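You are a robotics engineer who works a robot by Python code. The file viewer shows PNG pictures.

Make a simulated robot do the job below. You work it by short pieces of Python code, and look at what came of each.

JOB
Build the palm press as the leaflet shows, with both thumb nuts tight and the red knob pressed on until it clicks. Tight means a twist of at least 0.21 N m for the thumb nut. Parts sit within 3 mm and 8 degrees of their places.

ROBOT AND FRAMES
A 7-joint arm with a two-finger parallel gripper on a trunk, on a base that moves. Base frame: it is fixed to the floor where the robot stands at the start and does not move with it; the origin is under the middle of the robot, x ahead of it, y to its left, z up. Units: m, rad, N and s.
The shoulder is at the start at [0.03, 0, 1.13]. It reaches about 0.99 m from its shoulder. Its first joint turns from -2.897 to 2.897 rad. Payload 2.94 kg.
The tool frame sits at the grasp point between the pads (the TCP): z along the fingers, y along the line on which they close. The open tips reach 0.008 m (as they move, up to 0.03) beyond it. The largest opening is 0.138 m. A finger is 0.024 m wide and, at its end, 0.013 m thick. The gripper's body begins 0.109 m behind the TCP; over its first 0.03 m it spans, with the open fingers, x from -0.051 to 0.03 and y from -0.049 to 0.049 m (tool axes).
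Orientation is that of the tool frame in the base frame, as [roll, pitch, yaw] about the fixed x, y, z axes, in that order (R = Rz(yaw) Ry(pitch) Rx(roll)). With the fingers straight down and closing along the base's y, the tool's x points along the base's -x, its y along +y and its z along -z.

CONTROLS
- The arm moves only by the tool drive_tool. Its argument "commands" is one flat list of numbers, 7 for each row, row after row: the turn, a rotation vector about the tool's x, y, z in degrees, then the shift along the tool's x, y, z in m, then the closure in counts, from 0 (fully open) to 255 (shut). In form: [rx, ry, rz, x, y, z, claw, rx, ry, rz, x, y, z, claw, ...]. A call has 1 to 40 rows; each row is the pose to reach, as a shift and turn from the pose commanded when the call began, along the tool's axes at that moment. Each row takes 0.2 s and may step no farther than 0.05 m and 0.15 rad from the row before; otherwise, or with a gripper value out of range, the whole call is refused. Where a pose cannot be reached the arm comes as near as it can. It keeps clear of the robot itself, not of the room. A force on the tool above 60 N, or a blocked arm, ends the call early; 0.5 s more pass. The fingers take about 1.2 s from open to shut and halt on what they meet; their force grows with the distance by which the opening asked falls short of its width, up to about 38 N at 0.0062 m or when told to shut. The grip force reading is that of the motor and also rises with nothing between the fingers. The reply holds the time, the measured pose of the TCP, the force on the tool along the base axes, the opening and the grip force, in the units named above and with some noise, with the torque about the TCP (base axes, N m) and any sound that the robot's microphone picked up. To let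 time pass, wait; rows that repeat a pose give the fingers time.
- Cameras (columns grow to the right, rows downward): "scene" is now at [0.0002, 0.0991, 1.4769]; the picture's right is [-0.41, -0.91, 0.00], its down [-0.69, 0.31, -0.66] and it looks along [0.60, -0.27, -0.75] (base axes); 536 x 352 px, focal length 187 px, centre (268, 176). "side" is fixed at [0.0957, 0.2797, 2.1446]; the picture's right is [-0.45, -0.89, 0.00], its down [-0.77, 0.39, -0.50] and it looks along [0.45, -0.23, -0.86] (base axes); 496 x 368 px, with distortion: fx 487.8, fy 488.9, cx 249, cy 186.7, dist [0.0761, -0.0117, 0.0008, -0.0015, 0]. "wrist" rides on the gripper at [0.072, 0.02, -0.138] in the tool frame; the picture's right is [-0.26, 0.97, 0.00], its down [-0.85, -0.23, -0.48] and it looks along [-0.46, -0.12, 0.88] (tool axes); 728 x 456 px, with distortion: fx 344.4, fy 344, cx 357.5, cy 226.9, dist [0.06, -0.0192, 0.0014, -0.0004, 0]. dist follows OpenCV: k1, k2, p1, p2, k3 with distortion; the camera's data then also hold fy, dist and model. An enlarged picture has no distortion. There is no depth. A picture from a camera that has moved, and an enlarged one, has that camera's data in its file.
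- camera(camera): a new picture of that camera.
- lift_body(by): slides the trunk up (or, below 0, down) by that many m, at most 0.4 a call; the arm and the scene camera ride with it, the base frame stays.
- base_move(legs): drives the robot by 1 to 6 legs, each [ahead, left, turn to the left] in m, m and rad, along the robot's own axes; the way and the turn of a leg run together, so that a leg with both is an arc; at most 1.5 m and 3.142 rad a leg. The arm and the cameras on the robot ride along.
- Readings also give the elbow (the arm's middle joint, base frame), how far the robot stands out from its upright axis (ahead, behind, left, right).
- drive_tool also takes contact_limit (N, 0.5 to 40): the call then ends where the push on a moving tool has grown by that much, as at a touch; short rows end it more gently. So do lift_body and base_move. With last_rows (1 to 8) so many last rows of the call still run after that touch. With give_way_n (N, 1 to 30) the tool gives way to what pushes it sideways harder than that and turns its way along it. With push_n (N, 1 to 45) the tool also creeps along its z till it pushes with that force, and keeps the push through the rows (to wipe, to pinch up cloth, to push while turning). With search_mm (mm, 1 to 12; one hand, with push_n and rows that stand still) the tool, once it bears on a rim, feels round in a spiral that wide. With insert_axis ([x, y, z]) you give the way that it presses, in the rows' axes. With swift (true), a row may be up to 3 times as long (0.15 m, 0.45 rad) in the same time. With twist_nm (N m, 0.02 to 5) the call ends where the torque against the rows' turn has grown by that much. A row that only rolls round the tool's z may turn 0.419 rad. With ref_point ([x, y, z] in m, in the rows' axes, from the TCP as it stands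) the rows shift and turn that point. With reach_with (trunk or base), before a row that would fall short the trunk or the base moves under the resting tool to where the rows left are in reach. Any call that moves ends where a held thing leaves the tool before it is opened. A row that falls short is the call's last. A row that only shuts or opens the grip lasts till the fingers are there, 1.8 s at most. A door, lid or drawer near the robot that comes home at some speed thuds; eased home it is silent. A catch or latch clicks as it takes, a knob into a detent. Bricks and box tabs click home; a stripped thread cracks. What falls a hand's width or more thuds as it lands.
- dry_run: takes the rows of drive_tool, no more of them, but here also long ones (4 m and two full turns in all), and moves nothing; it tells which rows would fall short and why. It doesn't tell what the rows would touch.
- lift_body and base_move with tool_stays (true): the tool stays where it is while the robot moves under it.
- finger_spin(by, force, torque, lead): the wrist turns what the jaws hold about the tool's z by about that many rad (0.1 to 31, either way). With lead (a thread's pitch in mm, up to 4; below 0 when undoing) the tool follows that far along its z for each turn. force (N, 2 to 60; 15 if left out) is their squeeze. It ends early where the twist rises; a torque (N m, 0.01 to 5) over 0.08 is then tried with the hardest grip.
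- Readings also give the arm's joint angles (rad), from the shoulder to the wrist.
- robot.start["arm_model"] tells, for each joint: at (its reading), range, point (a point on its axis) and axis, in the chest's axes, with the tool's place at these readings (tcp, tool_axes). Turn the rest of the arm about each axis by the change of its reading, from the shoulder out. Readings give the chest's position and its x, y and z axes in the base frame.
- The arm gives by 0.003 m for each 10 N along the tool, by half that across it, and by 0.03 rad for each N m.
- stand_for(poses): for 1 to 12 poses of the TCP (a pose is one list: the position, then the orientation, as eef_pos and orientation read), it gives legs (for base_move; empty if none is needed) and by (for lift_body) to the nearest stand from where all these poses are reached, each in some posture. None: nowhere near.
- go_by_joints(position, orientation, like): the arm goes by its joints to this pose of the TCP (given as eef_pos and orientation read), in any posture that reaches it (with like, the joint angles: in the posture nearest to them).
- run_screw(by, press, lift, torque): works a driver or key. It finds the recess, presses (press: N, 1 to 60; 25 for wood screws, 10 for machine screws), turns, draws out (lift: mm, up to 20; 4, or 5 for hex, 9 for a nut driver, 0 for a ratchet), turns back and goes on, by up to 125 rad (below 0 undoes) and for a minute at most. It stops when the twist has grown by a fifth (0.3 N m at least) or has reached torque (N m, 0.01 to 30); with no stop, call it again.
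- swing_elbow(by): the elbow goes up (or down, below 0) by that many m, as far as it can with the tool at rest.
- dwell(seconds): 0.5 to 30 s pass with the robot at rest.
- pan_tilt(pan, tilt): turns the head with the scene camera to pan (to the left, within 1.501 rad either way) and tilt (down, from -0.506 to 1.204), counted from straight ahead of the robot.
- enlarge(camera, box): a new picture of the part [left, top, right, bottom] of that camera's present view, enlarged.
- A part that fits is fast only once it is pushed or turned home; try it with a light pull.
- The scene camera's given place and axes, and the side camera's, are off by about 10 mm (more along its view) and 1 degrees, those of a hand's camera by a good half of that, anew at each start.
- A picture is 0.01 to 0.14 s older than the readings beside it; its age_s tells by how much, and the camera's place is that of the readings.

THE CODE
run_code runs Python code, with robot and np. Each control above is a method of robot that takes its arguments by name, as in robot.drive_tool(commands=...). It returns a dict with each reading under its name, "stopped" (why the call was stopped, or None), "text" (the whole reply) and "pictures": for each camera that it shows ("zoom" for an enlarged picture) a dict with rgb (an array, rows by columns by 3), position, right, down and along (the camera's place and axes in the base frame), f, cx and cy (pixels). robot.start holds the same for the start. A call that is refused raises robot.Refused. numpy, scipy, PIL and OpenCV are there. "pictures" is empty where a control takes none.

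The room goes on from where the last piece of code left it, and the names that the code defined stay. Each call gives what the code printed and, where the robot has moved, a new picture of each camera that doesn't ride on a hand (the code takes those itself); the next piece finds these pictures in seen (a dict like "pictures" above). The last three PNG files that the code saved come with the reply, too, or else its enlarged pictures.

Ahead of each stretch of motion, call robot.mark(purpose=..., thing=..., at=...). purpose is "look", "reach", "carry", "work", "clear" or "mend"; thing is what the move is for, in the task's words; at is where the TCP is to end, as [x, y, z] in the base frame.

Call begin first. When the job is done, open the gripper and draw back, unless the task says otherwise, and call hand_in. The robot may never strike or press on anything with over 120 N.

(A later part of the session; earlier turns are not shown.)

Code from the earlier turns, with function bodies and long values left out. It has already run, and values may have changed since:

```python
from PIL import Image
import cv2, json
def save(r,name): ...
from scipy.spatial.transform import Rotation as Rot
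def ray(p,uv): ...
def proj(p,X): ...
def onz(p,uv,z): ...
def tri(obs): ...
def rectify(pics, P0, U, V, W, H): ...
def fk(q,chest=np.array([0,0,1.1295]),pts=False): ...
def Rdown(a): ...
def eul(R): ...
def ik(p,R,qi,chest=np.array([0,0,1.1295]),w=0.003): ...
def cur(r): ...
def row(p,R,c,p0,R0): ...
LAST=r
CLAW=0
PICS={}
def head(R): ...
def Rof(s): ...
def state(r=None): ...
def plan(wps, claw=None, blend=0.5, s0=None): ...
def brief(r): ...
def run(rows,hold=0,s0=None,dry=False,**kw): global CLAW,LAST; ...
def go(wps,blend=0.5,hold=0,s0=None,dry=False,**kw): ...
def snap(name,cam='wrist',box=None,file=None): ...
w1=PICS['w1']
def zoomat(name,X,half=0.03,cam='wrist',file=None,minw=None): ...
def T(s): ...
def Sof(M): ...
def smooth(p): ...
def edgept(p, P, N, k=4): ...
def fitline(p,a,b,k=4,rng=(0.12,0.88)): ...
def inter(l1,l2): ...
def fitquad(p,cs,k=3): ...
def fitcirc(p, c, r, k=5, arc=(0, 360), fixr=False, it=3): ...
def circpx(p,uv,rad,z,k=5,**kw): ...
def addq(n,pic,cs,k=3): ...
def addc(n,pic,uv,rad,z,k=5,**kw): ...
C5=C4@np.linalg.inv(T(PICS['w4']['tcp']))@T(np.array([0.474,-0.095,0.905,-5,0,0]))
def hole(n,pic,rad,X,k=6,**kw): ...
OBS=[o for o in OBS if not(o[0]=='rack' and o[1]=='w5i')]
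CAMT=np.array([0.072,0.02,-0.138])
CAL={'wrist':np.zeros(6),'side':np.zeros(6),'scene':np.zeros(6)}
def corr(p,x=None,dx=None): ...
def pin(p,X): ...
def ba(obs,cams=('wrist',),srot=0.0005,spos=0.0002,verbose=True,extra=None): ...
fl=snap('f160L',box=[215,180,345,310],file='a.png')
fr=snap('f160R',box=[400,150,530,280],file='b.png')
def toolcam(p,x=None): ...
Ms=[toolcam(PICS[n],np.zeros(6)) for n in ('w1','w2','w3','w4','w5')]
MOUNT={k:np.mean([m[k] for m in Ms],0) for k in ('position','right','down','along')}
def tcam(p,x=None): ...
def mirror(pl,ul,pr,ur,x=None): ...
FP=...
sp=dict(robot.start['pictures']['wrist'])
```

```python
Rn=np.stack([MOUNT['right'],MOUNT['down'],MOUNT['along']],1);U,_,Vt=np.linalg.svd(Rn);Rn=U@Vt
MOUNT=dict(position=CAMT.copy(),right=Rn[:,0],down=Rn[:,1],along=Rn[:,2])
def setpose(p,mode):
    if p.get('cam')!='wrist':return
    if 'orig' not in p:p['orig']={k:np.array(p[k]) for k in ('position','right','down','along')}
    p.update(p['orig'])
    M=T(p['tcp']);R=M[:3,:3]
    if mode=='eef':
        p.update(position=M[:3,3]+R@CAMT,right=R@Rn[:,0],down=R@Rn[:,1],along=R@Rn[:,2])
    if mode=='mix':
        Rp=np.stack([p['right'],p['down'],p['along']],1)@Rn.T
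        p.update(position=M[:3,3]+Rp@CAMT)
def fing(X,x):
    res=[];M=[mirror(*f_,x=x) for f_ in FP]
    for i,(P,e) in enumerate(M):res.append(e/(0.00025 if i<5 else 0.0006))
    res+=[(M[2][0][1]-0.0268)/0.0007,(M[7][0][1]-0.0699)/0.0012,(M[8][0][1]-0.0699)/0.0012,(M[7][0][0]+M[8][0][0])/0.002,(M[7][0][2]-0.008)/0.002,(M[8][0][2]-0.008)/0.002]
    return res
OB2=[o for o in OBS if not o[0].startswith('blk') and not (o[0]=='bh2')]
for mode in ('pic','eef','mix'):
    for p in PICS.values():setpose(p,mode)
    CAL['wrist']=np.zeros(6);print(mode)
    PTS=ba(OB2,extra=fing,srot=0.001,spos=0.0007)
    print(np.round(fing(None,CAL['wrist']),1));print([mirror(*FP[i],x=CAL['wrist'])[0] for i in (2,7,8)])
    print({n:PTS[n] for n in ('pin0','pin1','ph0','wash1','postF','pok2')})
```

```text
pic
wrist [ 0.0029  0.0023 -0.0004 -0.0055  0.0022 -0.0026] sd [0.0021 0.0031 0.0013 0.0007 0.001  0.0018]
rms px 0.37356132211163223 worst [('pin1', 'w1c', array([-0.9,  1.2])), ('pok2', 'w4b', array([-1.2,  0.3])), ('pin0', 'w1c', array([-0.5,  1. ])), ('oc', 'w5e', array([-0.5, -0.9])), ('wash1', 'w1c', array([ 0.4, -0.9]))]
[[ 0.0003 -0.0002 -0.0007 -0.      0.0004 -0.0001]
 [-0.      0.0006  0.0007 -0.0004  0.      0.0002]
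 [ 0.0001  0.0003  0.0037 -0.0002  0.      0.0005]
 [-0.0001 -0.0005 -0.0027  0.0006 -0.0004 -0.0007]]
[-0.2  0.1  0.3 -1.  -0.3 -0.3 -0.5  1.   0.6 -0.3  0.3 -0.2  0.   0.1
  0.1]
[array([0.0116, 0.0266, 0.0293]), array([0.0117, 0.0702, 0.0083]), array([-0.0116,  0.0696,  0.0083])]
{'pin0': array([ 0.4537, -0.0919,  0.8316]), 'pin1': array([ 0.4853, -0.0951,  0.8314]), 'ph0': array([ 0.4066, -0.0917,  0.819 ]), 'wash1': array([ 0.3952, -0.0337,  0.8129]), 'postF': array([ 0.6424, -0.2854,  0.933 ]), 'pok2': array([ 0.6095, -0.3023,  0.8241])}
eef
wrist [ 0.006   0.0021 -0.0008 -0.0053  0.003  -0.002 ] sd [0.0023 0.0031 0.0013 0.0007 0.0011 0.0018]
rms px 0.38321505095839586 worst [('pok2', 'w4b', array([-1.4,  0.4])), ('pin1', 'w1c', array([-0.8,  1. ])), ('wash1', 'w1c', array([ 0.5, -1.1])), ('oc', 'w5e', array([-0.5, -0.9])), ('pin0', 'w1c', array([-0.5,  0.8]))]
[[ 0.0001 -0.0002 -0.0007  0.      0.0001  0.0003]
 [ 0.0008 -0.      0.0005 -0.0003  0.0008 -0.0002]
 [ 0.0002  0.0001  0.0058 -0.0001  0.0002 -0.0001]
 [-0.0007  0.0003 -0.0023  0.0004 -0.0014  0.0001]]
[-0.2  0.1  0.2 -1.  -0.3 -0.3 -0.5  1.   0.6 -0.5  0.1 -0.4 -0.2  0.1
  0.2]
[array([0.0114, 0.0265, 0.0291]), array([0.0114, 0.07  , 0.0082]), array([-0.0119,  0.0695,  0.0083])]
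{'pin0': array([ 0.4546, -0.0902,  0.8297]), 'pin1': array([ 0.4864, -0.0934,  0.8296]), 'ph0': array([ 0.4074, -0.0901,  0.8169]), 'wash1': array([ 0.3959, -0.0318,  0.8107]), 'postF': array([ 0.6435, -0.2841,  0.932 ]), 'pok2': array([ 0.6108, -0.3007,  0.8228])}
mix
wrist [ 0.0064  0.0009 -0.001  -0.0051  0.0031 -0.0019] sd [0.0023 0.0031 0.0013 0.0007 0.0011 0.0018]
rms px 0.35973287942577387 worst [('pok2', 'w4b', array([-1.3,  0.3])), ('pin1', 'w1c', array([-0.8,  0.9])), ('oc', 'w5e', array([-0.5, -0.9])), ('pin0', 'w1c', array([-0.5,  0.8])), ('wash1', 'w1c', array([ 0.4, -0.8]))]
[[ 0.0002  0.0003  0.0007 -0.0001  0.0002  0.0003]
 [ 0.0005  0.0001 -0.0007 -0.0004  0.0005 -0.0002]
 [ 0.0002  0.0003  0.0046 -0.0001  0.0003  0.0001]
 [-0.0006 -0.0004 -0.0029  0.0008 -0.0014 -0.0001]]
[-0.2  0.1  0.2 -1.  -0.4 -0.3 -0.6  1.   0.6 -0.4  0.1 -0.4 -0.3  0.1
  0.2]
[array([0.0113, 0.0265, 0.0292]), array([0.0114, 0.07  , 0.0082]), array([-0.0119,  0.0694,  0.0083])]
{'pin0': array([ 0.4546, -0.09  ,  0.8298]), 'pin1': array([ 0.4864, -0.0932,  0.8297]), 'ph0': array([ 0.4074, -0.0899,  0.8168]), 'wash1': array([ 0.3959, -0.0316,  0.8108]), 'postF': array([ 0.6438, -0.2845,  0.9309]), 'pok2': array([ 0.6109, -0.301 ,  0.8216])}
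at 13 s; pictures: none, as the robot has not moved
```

```python
_snap=snap
def snap(name,cam='wrist',box=None,file=None):
    p=_snap(name,cam,box,file);setpose(p,'eef');return p
for p in PICS.values():setpose(p,'eef')
CAL['wrist']=np.array([0.005,0.0018,-0.0007,-0.0053,0.0028,-0.0021])
def P(n): return corr(PICS[n])
def crop(n,box,s=4,gamma=1.0):
    im=PICS[n]['rgb'][box[1]:box[3],box[0]:box[2]].astype(float)
    if gamma!=1: im=(im-im.min())/(np.percentile(im,99)-im.min());im=255*im.clip(0,1)**gamma
    return cv2.resize(im.astype(np.uint8),None,fx=s,fy=s,interpolation=cv2.INTER_CUBIC)
def zat(p,uv,xy):
    o,d=ray(p,uv);t=((np.array(xy[:2])-o[:2])@d[:2])/(d[:2]@d[:2]);X=o+t*d;return X[2],np.linalg.norm(X[:2]-xy[:2])
q=fitquad(PICS['w5b'],[(327,406),(237,122),(483,64),(549,356)])
B=np.array([onz(P('w5b'),u,0.8225) for u in q]);print(q,B,B.mean(0),[np.linalg.norm(B[i]-B[i-1]) for i in range(4)])
print('block bottom',zat(P('w5b'),(481,32),B[2]))
c=onz(P('w5d'),(481,590-453),0.817);print('plate bottom',zat(P('w5d'),(471,562-453),c))
print('pins',onz(P('w5b'),(426.7,370.5),0.8297),onz(P('w5b'),(367.3,150.1),0.8297))
Image.fromarray(crop('w4b',[260,120,420,260],5,0.8)).save('a.png')
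Image.fromarray(crop('w3b',[245,185,405,335],5,0.8)).save('b.png')
```

```text
[array([326.1408, 405.2144]), array([239.5324, 124.2271]), array([479.1497,  63.6591]), array([545.8671, 353.0865])] [[ 0.4516 -0.0735  0.8225]
 [ 0.4937 -0.0778  0.8225]
 [ 0.4903 -0.1101  0.8225]
 [ 0.4484 -0.1056  0.8225]] [ 0.471  -0.0918  0.8225] [np.float64(0.032262170045795645), np.float64(0.042370142469841617), np.float64(0.03247422253760608), np.float64(0.04215187445381451)]
block bottom (np.float64(0.8059271363659332), np.float64(0.0008999863512535171))
plate bottom (np.float64(0.8063710356462113), np.float64(0.00017045599735917))
pins [ 0.4548 -0.0899  0.8297] [ 0.4866 -0.0933  0.8297]
at 13 s; pictures: a.png, b.png
```

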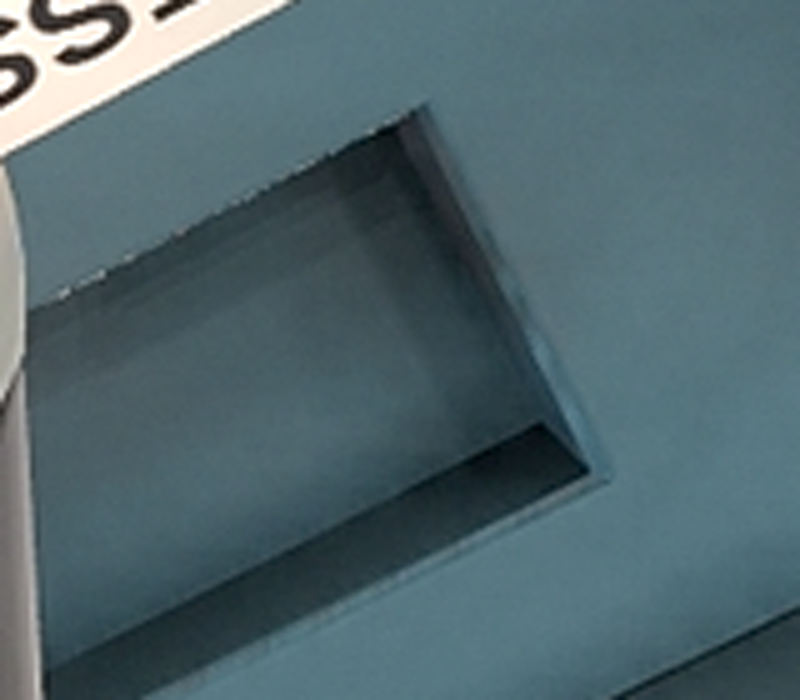

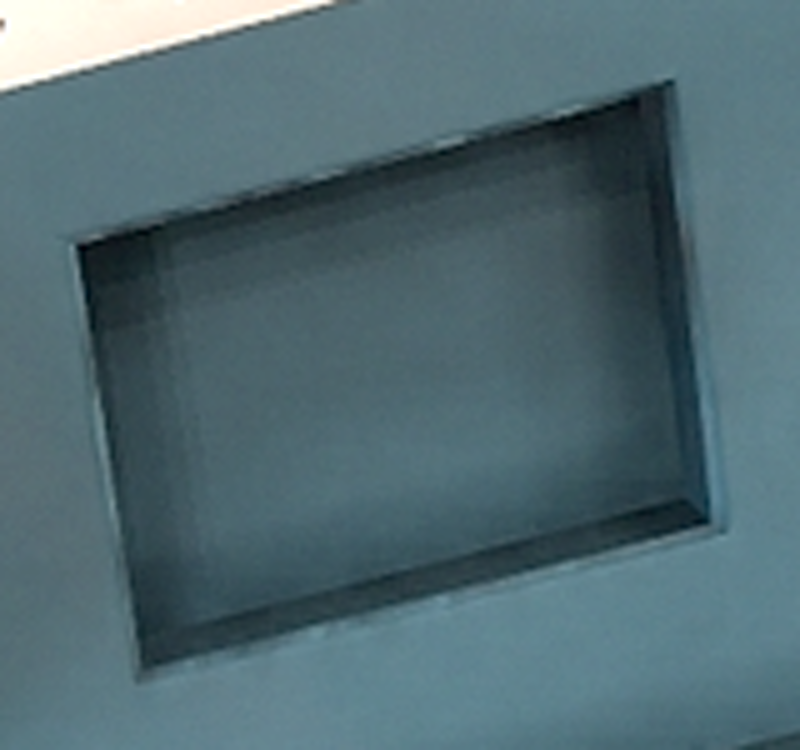

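```python
c=onz(P('w4b'),(260+589/5,120+470/5),0.8215);print('pocket floor',zat(P('w4b'),(260+541/5,120+422/5),c),c)
CMD=Sof(C5)
def cnt(w): return int(round(255*(1-w/0.138)))
def run(rows,hold=0,dry=False,quiet=False,**kw):
    global LAST,CLAW,CMD
    rows=rows+[rows[-1]]*hold
    while rows:
        ch,rows=rows[:40],rows[40:]
        p0,R0=CMD[:3],Rof(CMD)
        cmd=[float(v) for st,c in ch for v in row(st[:3],Rof(st),c,p0,R0)]
        if dry:
            print(robot.dry_run(commands=cmd)['text']);return
        LAST=robot.drive_tool(commands=cmd,**kw);CLAW=ch[-1][1];CMD=np.array(ch[-1][0],float)
        if LAST['stopped'] or any(k in kw for k in ('push_n','give_way_n','search_mm')):
            CMD=state();break
    if not quiet: brief(LAST);print('    err',(state()-CMD).round(4))
    return LAST
def go(wps,blend=0.5,hold=0,dry=False,**kw):
    return run(plan(wps,blend=blend,s0=CMD),hold=hold,dry=dry,**kw)
def grip(w):
    return run([(CMD.copy(),255 if w<=0 else cnt(w))])
robot.mark(purpose='reach',thing='grey die block',at=[0.471,-0.0918,0.8445])
go([([0.471,-0.0918,0.875],-5.9,0.1),([0.471,-0.0918,0.8445],-5.9,0.06)],blend=0.4)
snap('w6',file='a.png');zoomat('w6b',[0.471,-0.092,0.82],half=0.03,file='b.png');
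```

```text
pocket floor (np.float64(0.8149048929128844), np.float64(5.668016636181094e-05)) [ 0.6105 -0.2984  0.8215]
t 14.6 p [ 0.4697 -0.0902  0.8443] a -6.07 tilt [ 0.    -0.002] F [0.2, -0.5, 0.8] M [-0.02, -0.03, 0.0] w 0.0516 gf 0.0 stop: None
    ["joints allow a turn about the tool's z of: [0.873, -6.283]"]
    err [-0.0013  0.0016 -0.0002 -0.1733  0.0004 -0.0021]
at 15 s; pictures: scene, side, a.png, b.png
```

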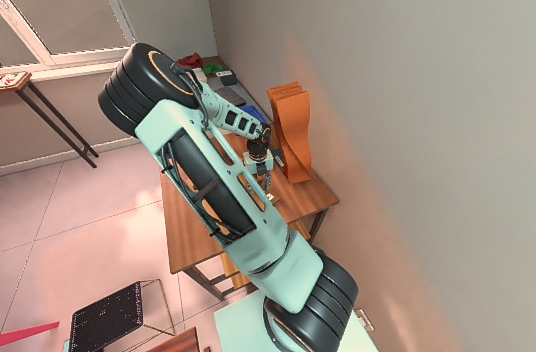

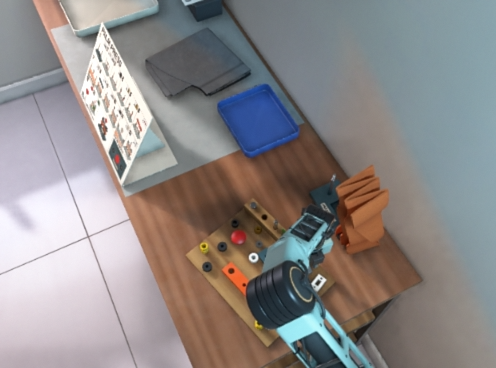

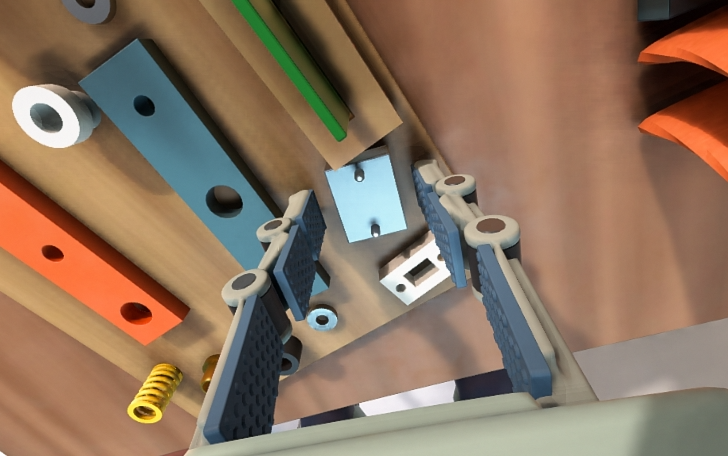

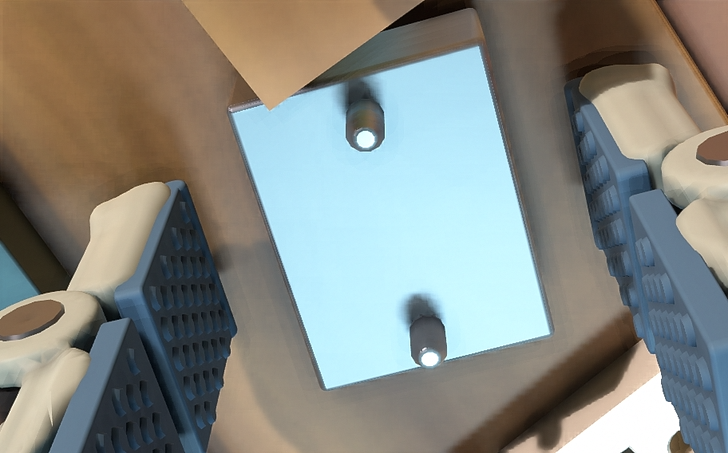

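```python
addc('pin0','w6b',(429,358),0.0011,0.83,k=3);addc('pin1','w6b',(365,140),0.0011,0.83,k=3)
a=onz(P('w6b'),OBS[-2][2],0.8297);b=onz(P('w6b'),OBS[-1][2],0.8297);print(a,b,np.linalg.norm(a-b),(a+b)/2-state()[:3])
print(PICS['w6']['orig']['position']-PICS['w6']['position'])
grip(0.026)
zoomat('w7b',[0.471,-0.092,0.82],half=0.03,file='b.png');
```

```text
pin0 w6b [429.5 358.7] r 0.0011 q 1.00
pin1 w6b [365.3 139.1] r 0.0011 q 1.00
[ 0.454  -0.0894  0.8297] [ 0.4858 -0.0925  0.8297] 0.03196685295534411 [ 0.0002 -0.0007 -0.0146]
[-0.0015 -0.0019 -0.0002]
t 15.8 p [ 0.4697 -0.0903  0.8444] a -6.07 tilt [ 0.    -0.002] F [0.02, -0.06, 0.0] M [-0.01, -0.01, 0.0] w 0.0342 gf 36.8 stop: None
    ["joints allow a turn about the tool's z of: [0.873, -6.283]"]
    err [-0.0013  0.0015 -0.0001 -0.1733  0.0004 -0.0021]
at 16 s; pictures: scene, side, b.png
```

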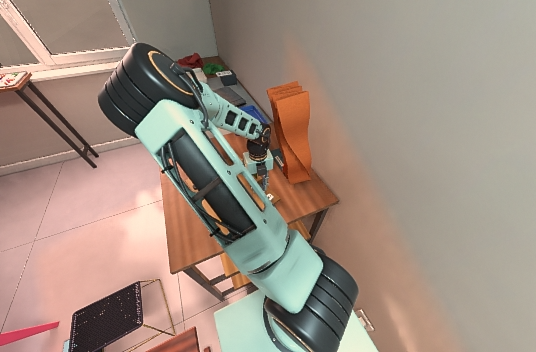

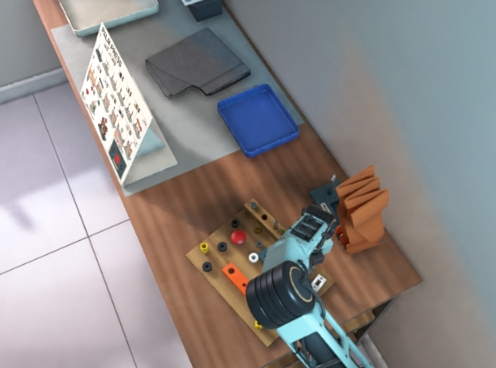

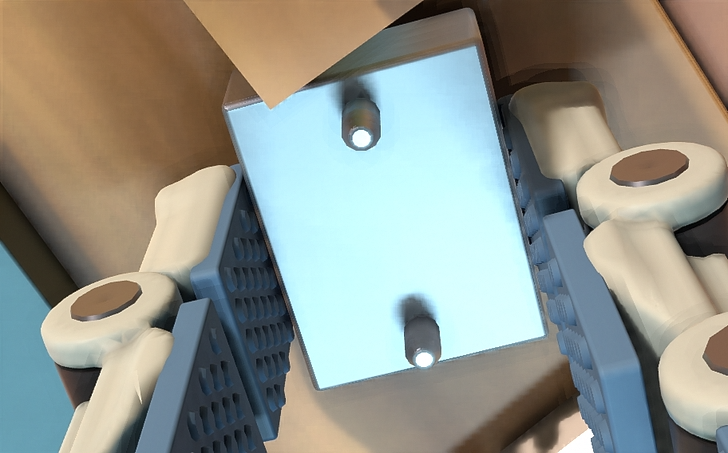

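```python
robot.mark(purpose='carry',thing='grey die block',at=[0.589,-0.2835,0.853])
go([([0.4705,-0.0918,0.88],-5.9,0.10),([0.48,-0.11,0.925],-5,0.2),([0.585,-0.20,0.925],0,0.2),([0.589,-0.2835,0.895],0,0.15)],blend=0.4)
print(LAST['joint angles'],LAST['elbow'])
snap('w8',file='a.png');zoomat('w8b',[0.595,-0.2835,0.83],half=0.045,file='b.png');zoomat('w8c',[0.61,-0.26,0.82],half=0.06,file='c.png');
```

```text
t 17.8 p [ 0.547  -0.1683  0.9253] a -1.89 tilt [-0.     0.009] F [-0.9, 0.3, 1.1] M [0.06, 0.01, -0.02] w 0.026 gf 0.1 stop: stopped in row 8: the held thing left the tool; the commanded pose is now the measured one
    ["joints allow a turn about the tool's z of: [0.873, -6.283]", 'stopped in row 8: the held thing left the tool; the commanded pose is now the measured one']
    err [0. 0. 0. 0. 0. 0.]
[-0.302, 0.911, -0.963, 1.576, 0.808, 1.105, 2.309] [0.3207, 0.0636, 1.334]
at 18 s; pictures: scene, side, a.png, b.png, c.png
```

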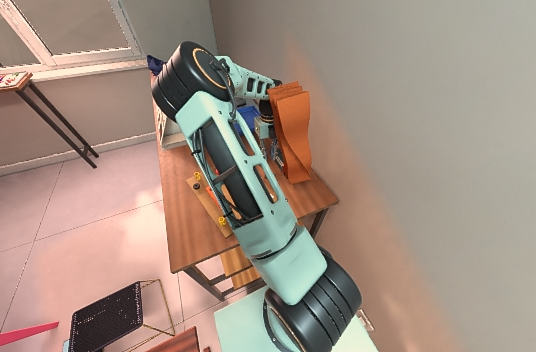

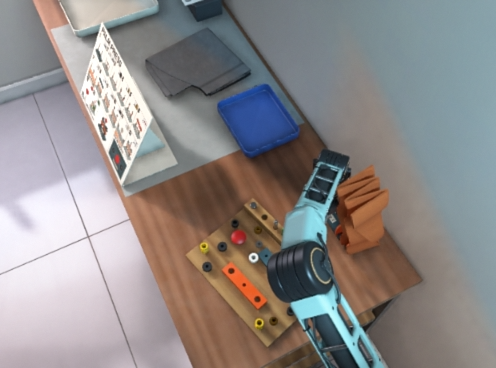

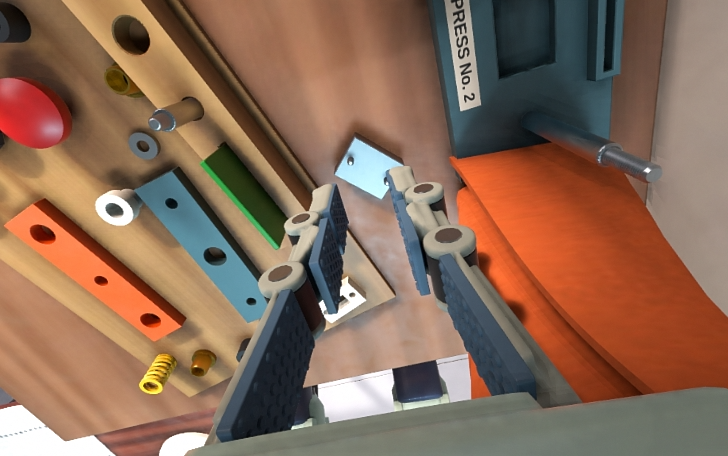

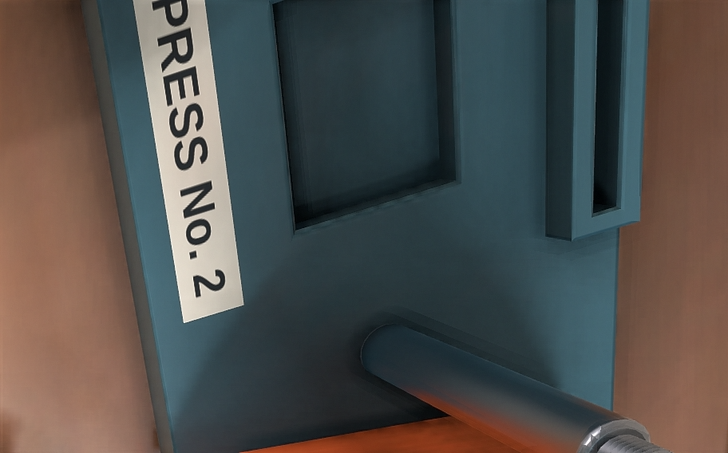

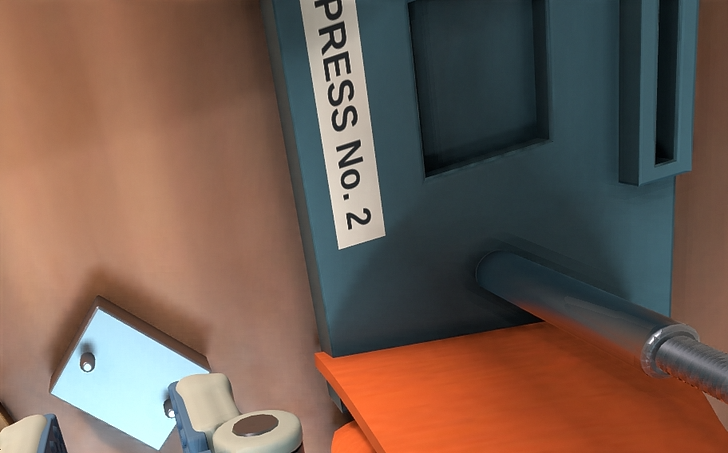

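```python
print(LAST['text'])
w7=PICS['w7b'];w6=PICS['w6b']
print('unloaded cap',mirror(fl,(337,157),fr,(331,105)),'tip',mirror(w6,(183,182),w6,(566,84)),'pad top',mirror(w6,(131,291),w6,(631,166)))
print('loaded cap',mirror(w7,(105,300),w7,(649,167)),'tip',mirror(w7,(238,166),w7,(502,100)),'pad top',mirror(w7,(207,272),w7,(553,190)))
Image.fromarray(np.hstack([crop('w7b',[120,140,330,450],3),crop('w7b',[470,60,680,370],3)])).save('a.png')
snap('w8d',box=[280,120,460,260],file='b.png')
snap('w8e',box=[90,60,330,260],file='c.png');
```

```text
time_s: 17.8
eef_pos: [0.547, -0.1683, 0.9253]
orientation: [3.141, 0.009, -0.033]
wrist_force: [-0.9, 0.3, 1.1]
moment: [0.06, 0.01, -0.02]
grip_width: 0.026
finger_force: 0.1
joint angles: [-0.302, 0.911, -0.963, 1.576, 0.808, 1.105, 2.309]
elbow: [0.3207, 0.0636, 1.334]
joints allow a turn about the tool's z of: [0.873, -6.283]
trunk travel left (down, up): [-0.351, 0.102]
robot x, y, heading: [-0.0039, 0.0022, 0.001]
stands out: [0.644, 0.283, 0.283, 0.283]
chest position: [0.0002, 0.001, 1.1308]
chest axes: [[1.0, 0.0001, -0.0001], [-0.0001, 1.0, 0.0002], [0.0001, -0.0002, 1.0]]
head pan, tilt: [-0.421, 0.855]
stopped in row 8: the held thing left the tool; the commanded pose is now the measured one
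unloaded cap (array([ 0.0123,  0.0405, -0.0051]), np.float64(-4.983100197356003e-05)) tip (array([0.0107, 0.0268, 0.0315]), np.float64(-2.0574750323759423e-05)) pad top (array([0.01  , 0.0299, 0.0013]), np.float64(-0.0002040069949536738))
loaded cap (array([ 0.0125,  0.031 , -0.0055]), np.float64(8.690923887507832e-05)) tip (array([0.0123, 0.018 , 0.0277]), np.float64(0.0001863249053029952)) pad top (array([0.009 , 0.0209, 0.0031]), np.float64(0.0003593076968760143))
at 18 s; pictures: a.png, b.png, c.png
```

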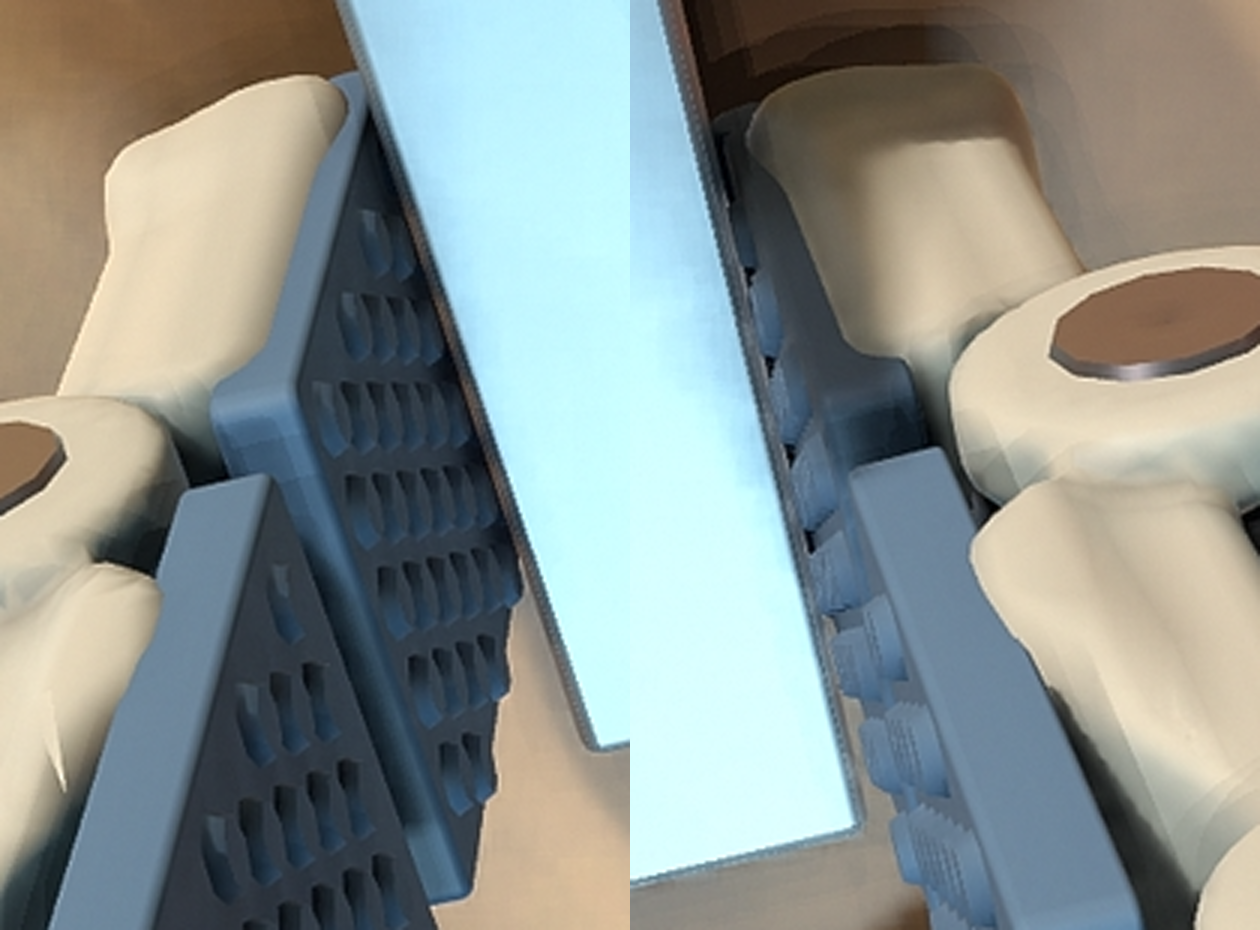

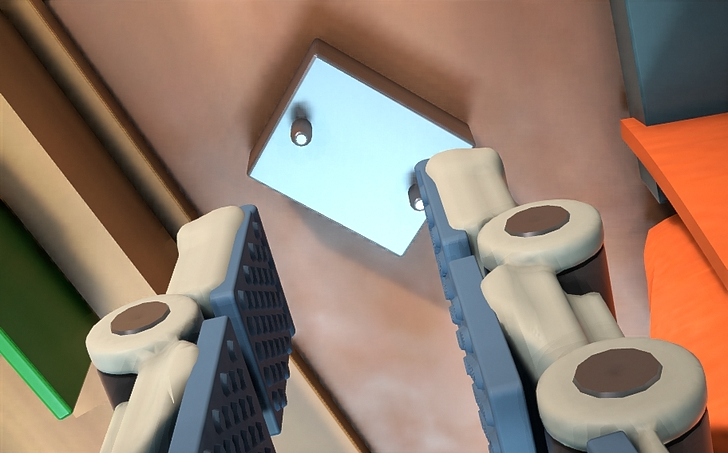

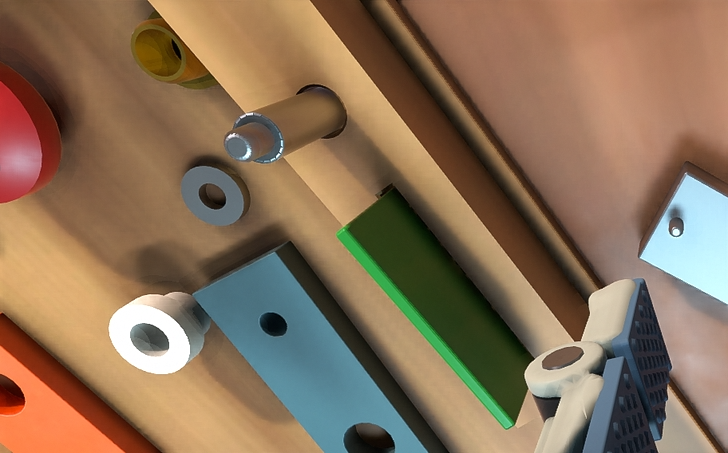

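```python
print('green near top before',tri([(P('w5i'),(385,349)),(P('w4c'),(566,291)),(P('w1c'),(452,152))]))
print('green far top',tri([(P('w4g'),(273,317)),(P('w1c'),(652,21))]),tri([(P('w4g'),(273,317)),(P('w8e'),(341,232))]))
print('green near top now',tri([(P('w5i'),(385,349)),(P('w8e'),(508,425))]))
print('rod top',tri([(P('w4g'),(416,180)),(P('w8e'),(237,146))]))
rows=plan([([0.4705,-0.0918,0.88],-5.9,0.10),([0.48,-0.11,0.925],-5,0.2),([0.585,-0.20,0.925],0,0.2),([0.589,-0.2835,0.895],0,0.15)],blend=0.4,s0=[0.471,-0.0918,0.8445,-5.9,0,0])
for s,c in rows:print(s[:4],c)
addc('pinA','w8d',(301,139),0.0011,0.826,k=3)
q=[(248,175),(316,54),(475,150),(401,256)]
for z in (0.818,):print([onz(P('w8d'),u,z) for u in q])
```

```text
green near top before (array([ 0.5161, -0.0988,  0.8725]), [np.float64(0.0004184573718822203), np.float64(0.0007259435315916163), np.float64(0.0010976290620111002)])
green far top (array([ 0.584 , -0.081 ,  0.8654]), [np.float64(6.95791394465958e-05), np.float64(6.957913944662114e-05)]) (array([ 0.5838, -0.0801,  0.8686]), [np.float64(0.0002834847690054339), np.float64(0.0002834847690056142)])
green near top now (array([ 0.5151, -0.0971,  0.8658]), [np.float64(0.000689187643600512), np.float64(0.0006891876436004722)])
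rod top (array([ 0.611 , -0.0729,  0.8788]), [np.float64(0.0006079477140802076), np.float64(0.0006079477140802178)])
[ 0.4709 -0.0918  0.8492 -5.9   ] 207
[ 0.4708 -0.0919  0.8628 -5.8973] 207
[ 0.473  -0.0964  0.8876 -5.6723] 207
[ 0.4825 -0.1093  0.9126 -5.0055] 207
[ 0.5035 -0.1301  0.9245 -3.884 ] 207
[ 0.5317 -0.1544  0.925  -2.5357] 207
[ 0.56   -0.1788  0.9249 -1.1893] 207
[ 0.5797 -0.2039  0.9218 -0.2732] 207
[ 0.5864 -0.2299  0.9143  0.    ] 207
[ 0.5878 -0.2577  0.9043  0.    ] 207
[ 0.5887 -0.2769  0.8974  0.    ] 207
[ 0.589  -0.2835  0.895   0.    ] 207
pinA w8d [300.9 139.1] r 0.0011 q 1.00
[array([ 0.5383, -0.1428,  0.818 ]), array([ 0.5606, -0.1663,  0.818 ]), array([ 0.5288, -0.1948,  0.818 ]), array([ 0.508 , -0.1716,  0.818 ])]
at 18 s; pictures: none, as the robot has not moved
```

```python
robot.mark(purpose='mend',thing='grey die block',at=[0.534,-0.169,0.835])
go([([0.534,-0.169,0.905],43.5,0.1,cnt(0.045)),([0.534,-0.169,0.872],43.5,0.08)],blend=0.4)
snap('w9',file='a.png');zoomat('w9b',[0.534,-0.169,0.818],half=0.032,file='b.png');
```

```text
t 20.1 p [ 0.5317 -0.1691  0.8716] a 43.49 tilt [-0.002  0.003] F [0.9, 0.6, -0.1] M [0.02, -0.02, 0.01] w 0.0449 gf 0.2 stop: None
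    ["joints allow a turn about the tool's z of: [1.745, -5.76]"]
    err [-0.0023 -0.0001 -0.0004 -0.0126 -0.0016  0.0026]
at 20 s; pictures: scene, side, a.png, b.png
```

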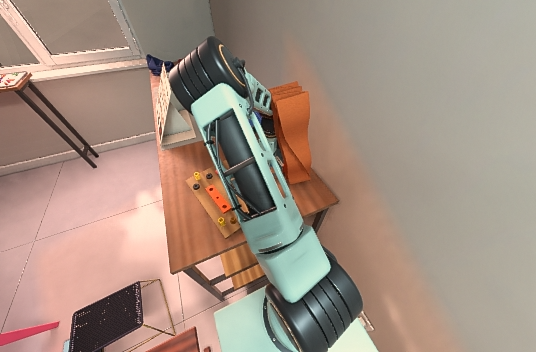

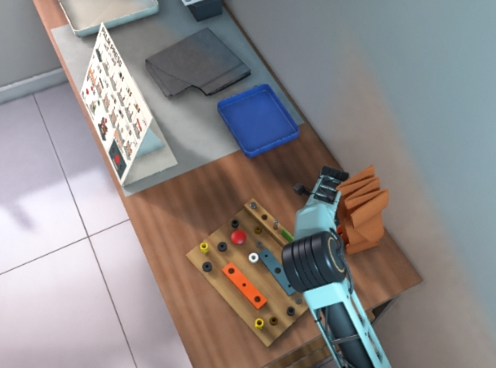

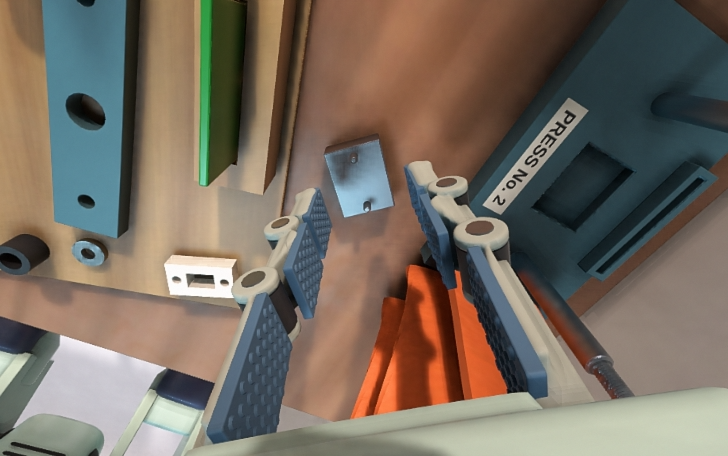

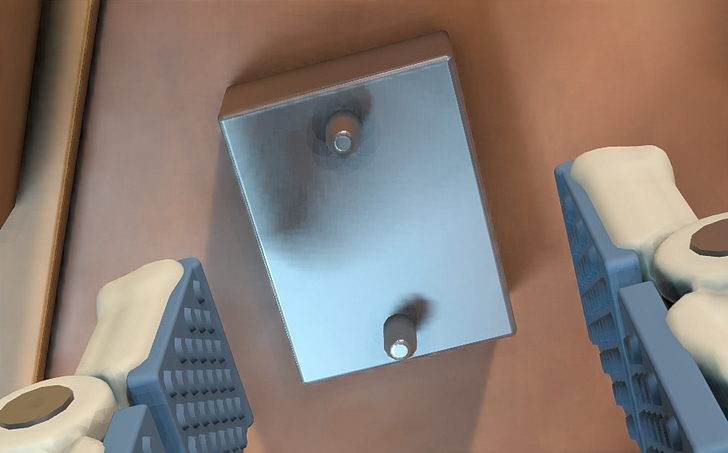

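```python
snap('w9c',box=[470,80,728,290],file='a.png');snap('w9d',box=[0,160,200,310],file='b.png');snap('w9e',box=[150,230,280,312]);snap('w9f',box=[30,50,230,230],file='c.png')
addc('pinA','w9b',(342,143),0.0011,0.826,k=3);addc('pinB','w9b',(399,350),0.0011,0.826,k=3)
for z in (0.824,0.826,0.828):
    a=onz(P('w9b'),OBS[-2][2],z);b=onz(P('w9b'),OBS[-1][2],z);print(z,(a+b)/2,np.linalg.norm(a-b),np.degrees(np.arctan2(*(a-b)[[1,0]])))
print(tri([(P(o[1]),o[2]) for o in OBS if o[0]=='pinA']))
for n,pic,rad in [('ph0','w9e',0.0029),('ph1','w9e',0.0029),('wash1','w9d',0.0099)]:hole(n,pic,rad,PTS[n],k=12)
hole('bh1','w9d',0.0045,onz(P('w4e'),(442.1,126),0.816),k=12)
```

```text
pinA w9b [341.8 142.7] r 0.0011 q 0.82
pinB w9b [398.6 350.4] r 0.0011 q 0.89
0.824 [ 0.5296 -0.1669  0.824 ] 0.03179094574149532 42.98384703208909
0.826 [ 0.5303 -0.1665  0.826 ] 0.03145374552216771 42.98384703208915
0.828 [ 0.5309 -0.1661  0.828 ] 0.03111654530284017 42.983847032089045
(array([ 0.5405, -0.157 ,  0.8154]), [np.float64(0.0016421972529005182), np.float64(0.0016421972529005145)])
ph0 w9e [121.7 281.6] r 0.0020 q 0.24
ph1 w9e [373.5 294. ] r 0.0020 q 0.28
wash1 w9d [274.5 275.7] r 0.0100 q 0.21
bh1 w9d [258.4 128.6] r 0.0038 q 0.32
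at 20 s; pictures: a.png, b.png, c.png
```

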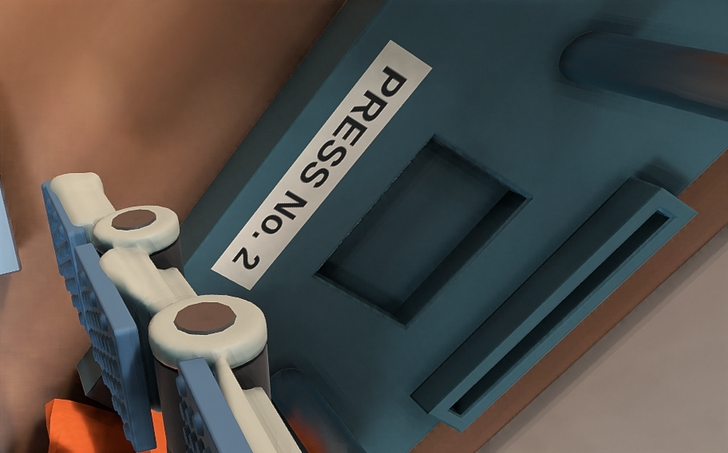

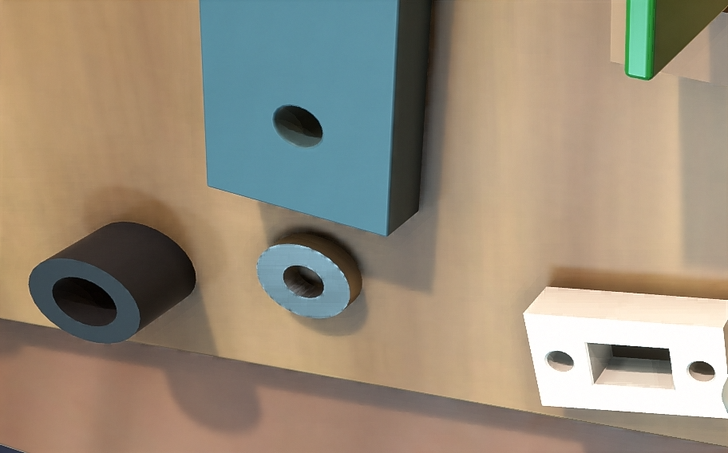

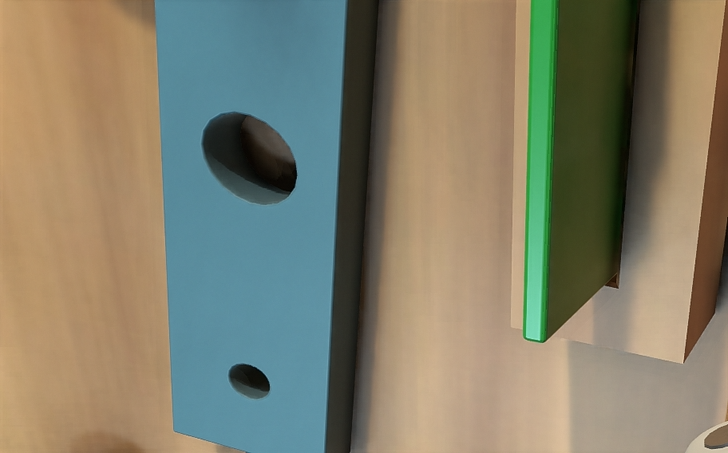

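```python
OBS=OBS[:-4]
addc('wash1','w9d',(303,281),0.0099,0.811);addc('bh1','w9d',(298,126),0.0045,0.816);addc('ph0','w9d',(560,360),0.0029,0.817,k=3);addc('ph1','w9d',(701,370),0.0029,0.817,k=3)
addc('bh2','w9f',(250,158),0.0093,0.816);addc('spac1','w9d',(84,301),0.011,0.822)
OBS=[o for o in OBS if not(o[0]=='bh2' and o[1]=='w4f')]
addc('bh2','w4f',(278,731-453),0.0093,0.816,k=3)
addq('lab','w9c',[(211,269),(391,40),(432,68),(250,291)])
OBS+=[('barc','w9d',np.array([386.5,235.5])),('rack','w9f',np.array([683.,363])),('rack','w5i',np.array([513.,321])),('lab0','w8b',np.array([183.,322])),('lab3','w8b',np.array([243.,305]))]
addc('bh3','w8e',(273,324),0.0045,0.816,k=3);addc('wash2','w8e',(212,195),0.0099,0.811,k=3);hole('wash2','w5f',0.0099,onz(P('w5'),(151,15),0.811))
addc('white','w8e',(149,340),0.012,0.83,k=3);hole('white','w5f',0.012,onz(P('w5'),(120,103),0.83))
for n in ('w0','w1','w3','w4','w5','w6','w8','w9'):
    p=PICS[n];setpose(p,'eef');Ro=np.stack([p['orig'][k] for k in ('right','down','along')],1);Re=np.stack([p[k] for k in ('right','down','along')],1)
    print(n,'pic-eef',p['orig']['position']-p['position'],Rot.from_matrix(Ro@Re.T).as_rotvec())
OB2=[o for o in OBS if not o[0].startswith('blk') and not o[0].startswith('pok')]
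c0=CAL['wrist'].copy()
for mode in ('pic','eef'):
    for p in PICS.values():setpose(p,mode)
    CAL['wrist']=c0.copy();print(mode)
    PTS=ba(OB2,extra=fing,srot=0.002,spos=0.001)
    print(sorted(set((tuple(np.round(PICS[o[1]]['position'],4)),o[1][:2]) for o in OB2)))
    print({n:PTS[n] for n in ('pin0','pin1','ph0','wash1','postF','lab0','pinA')})
```

```text
wash1 w9d [303.2 281.3] r 0.0099 q 0.97
bh1 w9d [297.4 125.8] r 0.0046 q 1.00
ph0 w9d [559.9 360.8] r 0.0029 q 1.00
ph1 w9d [701.3 370.9] r 0.0029 q 1.00
bh2 w9f [249.6 158.8] r 0.0095 q 1.00
spac1 w9d [ 84.4 301.4] r 0.0108 q 0.93
bh2 w4f [277.7 278.6] r 0.0095 q 0.97
bh3 w8e [273.  324.1] r 0.0046 q 1.00
wash2 w8e [212.1 196. ] r 0.0098 q 1.00
wash2 w5f [266.5  52. ] r 0.0101 q 0.26
white w8e [149.3 339.6] r 0.0127 q 0.96
white w5f [161.3 350.9] r 0.0118 q 0.29
w0 pic-eef [-0.0029 -0.0015 -0.0012] [0.001  0.0002 0.    ]
w1 pic-eef [-0.0009 -0.0001 -0.0002] [-0.0006 -0.0015 -0.0022]
w3 pic-eef [-0.002  -0.0006 -0.0001] [ 0.0008 -0.0011  0.0013]
w4 pic-eef [-0.0009 -0.003   0.001 ] [-0.0002  0.0026  0.0006]
w5 pic-eef [-0.0016 -0.0012 -0.    ] [-0.0005 -0.0007  0.0018]
w6 pic-eef [-0.0015 -0.0019 -0.0002] [ 0.0002 -0.0023  0.0008]
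w8 pic-eef [-0.0016 -0.0015 -0.0005] [-0.0009 -0.0002 -0.0018]
w9 pic-eef [-0.0006 -0.0016 -0.0012] [ 0.0021 -0.0007  0.0003]
pic
wrist [ 0.0055 -0.0025 -0.0007 -0.0044  0.003  -0.0014] sd [0.0022 0.0028 0.0013 0.0006 0.001  0.0018]
rms px 1.1551094456542126 worst [('bh3', 'w8e', array([12.9, -0.9])), ('wash2', 'w8e', array([-3.,  0.])), ('bh3', 'w5f', array([-1.3,  0.8])), ('oc', 'w5e', array([-0.6, -1.1])), ('pin0', 'w1c', array([-0.4,  0.8]))]
[[-0.0001  0.0001 -0.0009 -0.0001  0.0001 -0.0004]
 [-0.0006  0.0009  0.0006 -0.0001 -0.0002  0.0007]
 [-0.0003 -0.0001 -0.0001  0.0003 -0.0004 -0.0001]
 [-0.0008  0.0017  0.0077  0.0001  0.0003 -0.0008]
 [ 0.0018 -0.0005 -0.0011  0.0002 -0.0002 -0.002 ]
 [-0.0006 -0.0009  0.0003 -0.     -0.0003  0.    ]
 [ 0.0017 -0.0002 -0.0033 -0.0004  0.0007  0.006 ]]
[((np.float64(0.47), np.float64(-0.0986), np.float64(1.3645)), 'w3'), ((np.float64(0.4701), np.float64(-0.0929), np.float64(1.4375)), 'w1'), ((np.float64(0.5374), np.float64(-0.1197), np.float64(0.9822)), 'w6'), ((np.float64(0.5443), np.float64(-0.1272), np.float64(1.0404)), 'w5'), ((np.float64(0.5513), np.float64(-0.0275), np.float64(1.1288)), 'w4'), ((np.float64(0.5975), np.float64(-0.1354), np.float64(1.0082)), 'w9'), ((np.float64(0.6179), np.float64(-0.1921), np.float64(1.0622)), 'w8')]
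{'pin0': array([ 0.4522, -0.0916,  0.8277]), 'pin1': array([ 0.4842, -0.0948,  0.8277]), 'ph0': array([ 0.4047, -0.0915,  0.8148]), 'wash1': array([ 0.3932, -0.033 ,  0.8088]), 'postF': array([ 0.6422, -0.2874,  0.9277]), 'lab0': array([ 0.5515, -0.2421,  0.8156]), 'pinA': array([ 0.5417, -0.1574,  0.8259])}
eef
wrist [ 0.0073 -0.0022 -0.0008 -0.0044  0.0034 -0.0013] sd [0.0022 0.0029 0.0013 0.0006 0.001  0.0018]
rms px 1.150205778217535 worst [('bh3', 'w8e', array([12.8, -1.1])), ('wash2', 'w8e', array([-3.,  0.])), ('bh3', 'w5f', array([-1.4,  0.8])), ('oc', 'w5e', array([-0.6, -1.1])), ('oc', 'w4d', array([-0.5,  0.7]))]
[[-0.0003 -0.0003 -0.0011  0.0002 -0.      0.0006]
 [ 0.0008  0.0001  0.0004 -0.0004  0.0005 -0.0003]
 [-0.0005 -0.0003  0.0001  0.0004 -0.0008 -0.0002]
 [-0.0006  0.0016  0.0095 -0.0001  0.0005 -0.0007]
 [ 0.0003  0.001  -0.0005  0.0001 -0.0014 -0.0007]
 [ 0.     -0.0016  0.0006  0.0006  0.0001 -0.0007]
 [ 0.0015  0.0002 -0.0051 -0.0008  0.0008  0.0058]]
[((np.float64(0.471), np.float64(-0.0928), np.float64(1.4377)), 'w1'), ((np.float64(0.472), np.float64(-0.098), np.float64(1.3646)), 'w3'), ((np.float64(0.5389), np.float64(-0.1178), np.float64(0.9824)), 'w6'), ((np.float64(0.5459), np.float64(-0.126), np.float64(1.0404)), 'w5'), ((np.float64(0.5522), np.float64(-0.0245), np.float64(1.1278)), 'w4'), ((np.float64(0.5981), np.float64(-0.1338), np.float64(1.0094)), 'w9'), ((np.float64(0.6195), np.float64(-0.1906), np.float64(1.0627)), 'w8')]
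{'pin0': array([ 0.4535, -0.0901,  0.8281]), 'pin1': array([ 0.4854, -0.0932,  0.8281]), 'ph0': array([ 0.4061, -0.0899,  0.8152]), 'wash1': array([ 0.3945, -0.0315,  0.8091]), 'postF': array([ 0.6432, -0.2855,  0.9286]), 'lab0': array([ 0.5528, -0.2402,  0.8165]), 'pinA': array([ 0.5429, -0.1558,  0.8265])}
at 20 s; pictures: none, as the robot has not moved
```

```python
print({n:p['age_s'] for n,p in PICS.items() if 'age_s' in p})
for i in range(4):
    p=zoomat('t%d'%i,[0.534,-0.169,0.818],half=0.032)
    print(p['age_s'],circpx(P('t%d'%i),(342,143),0.0011,0.826,k=6)[0],p['orig']['position'],p['cx'],p['cy'])
r=robot.dwell(seconds=0.5);LAST=r;brief(r)
for i in range(3):
    p=zoomat('t%d'%i,[0.534,-0.169,0.818],half=0.032,file='a.png')
    print(p['age_s'],circpx(P('t%d'%i),(342,143),0.0011,0.826,k=6)[0],p['orig']['position'],p['cx'],p['cy'])
```

```text
{'w1': 0.107, 'w1b': 0.107, 'w1c': 0.107, 'w2': 0.101, 'w3': 0.114, 'w3b': 0.114, 'w3c': 0.114, 'w4': 0.106, '_tmp': 0.105, 'w4b': 0.106, 'w4c': 0.106, 'w4d': 0.106, 'w4e': 0.106, 'w4f': 0.106, 'w4g': 0.106, 'w4h': 0.106, 'w5': 0.129, 'w5b': 0.129, 'w5c': 0.129, 'w5d': 0.129, 'w5e': 0.129, 'w5f': 0.129, 'w5g': 0.129, 'w5h': 0.129, 'w5i': 0.129, 'f160L': 0.129, 'f160R': 0.129, 'sc1': 0.113, 'w0': 0.099, 'w6': 0.124, 'w6b': 0.124, 'w7b': 0.12, 'w8': 0.109, 'w8b': 0.109, 'w8c': 0.109, 'w8d': 0.109, 'w8e': 0.109, 'w9': 0.105, 'w9b': 0.105, 'w9c': 0.105, 'w9d': 0.105, 'w9e': 0.105, 'w9f': 0.105}
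0.105 [341.8293 142.7025] [ 0.5975 -0.1354  1.0082] 359.6 423.3
0.105 [341.832 142.715] [ 0.5975 -0.1354  1.0082] 359.6 423.3
0.105 [341.8284 142.6998] [ 0.5975 -0.1354  1.0082] 359.6 423.3
0.105 [341.8308 142.7005] [ 0.5975 -0.1354  1.0082] 359.6 423.3
t 20.6 p [ 0.5317 -0.1689  0.8719] a 43.49 tilt [-0.     0.001] F [-0.08, -0.42, 0.18] M [-0.01, 0.03, 0.02] w 0.0449 gf 0.1 stop: None
0.113 [345.2102 143.1073] [ 0.5975 -0.1353  1.0085] 359.6 423.3
0.113 [345.2088 143.1132] [ 0.5975 -0.1353  1.0085] 359.6 423.3
0.113 [345.2096 143.1115] [ 0.5975 -0.1353  1.0085] 359.6 423.3
at 21 s; pictures: scene, side, a.png
```

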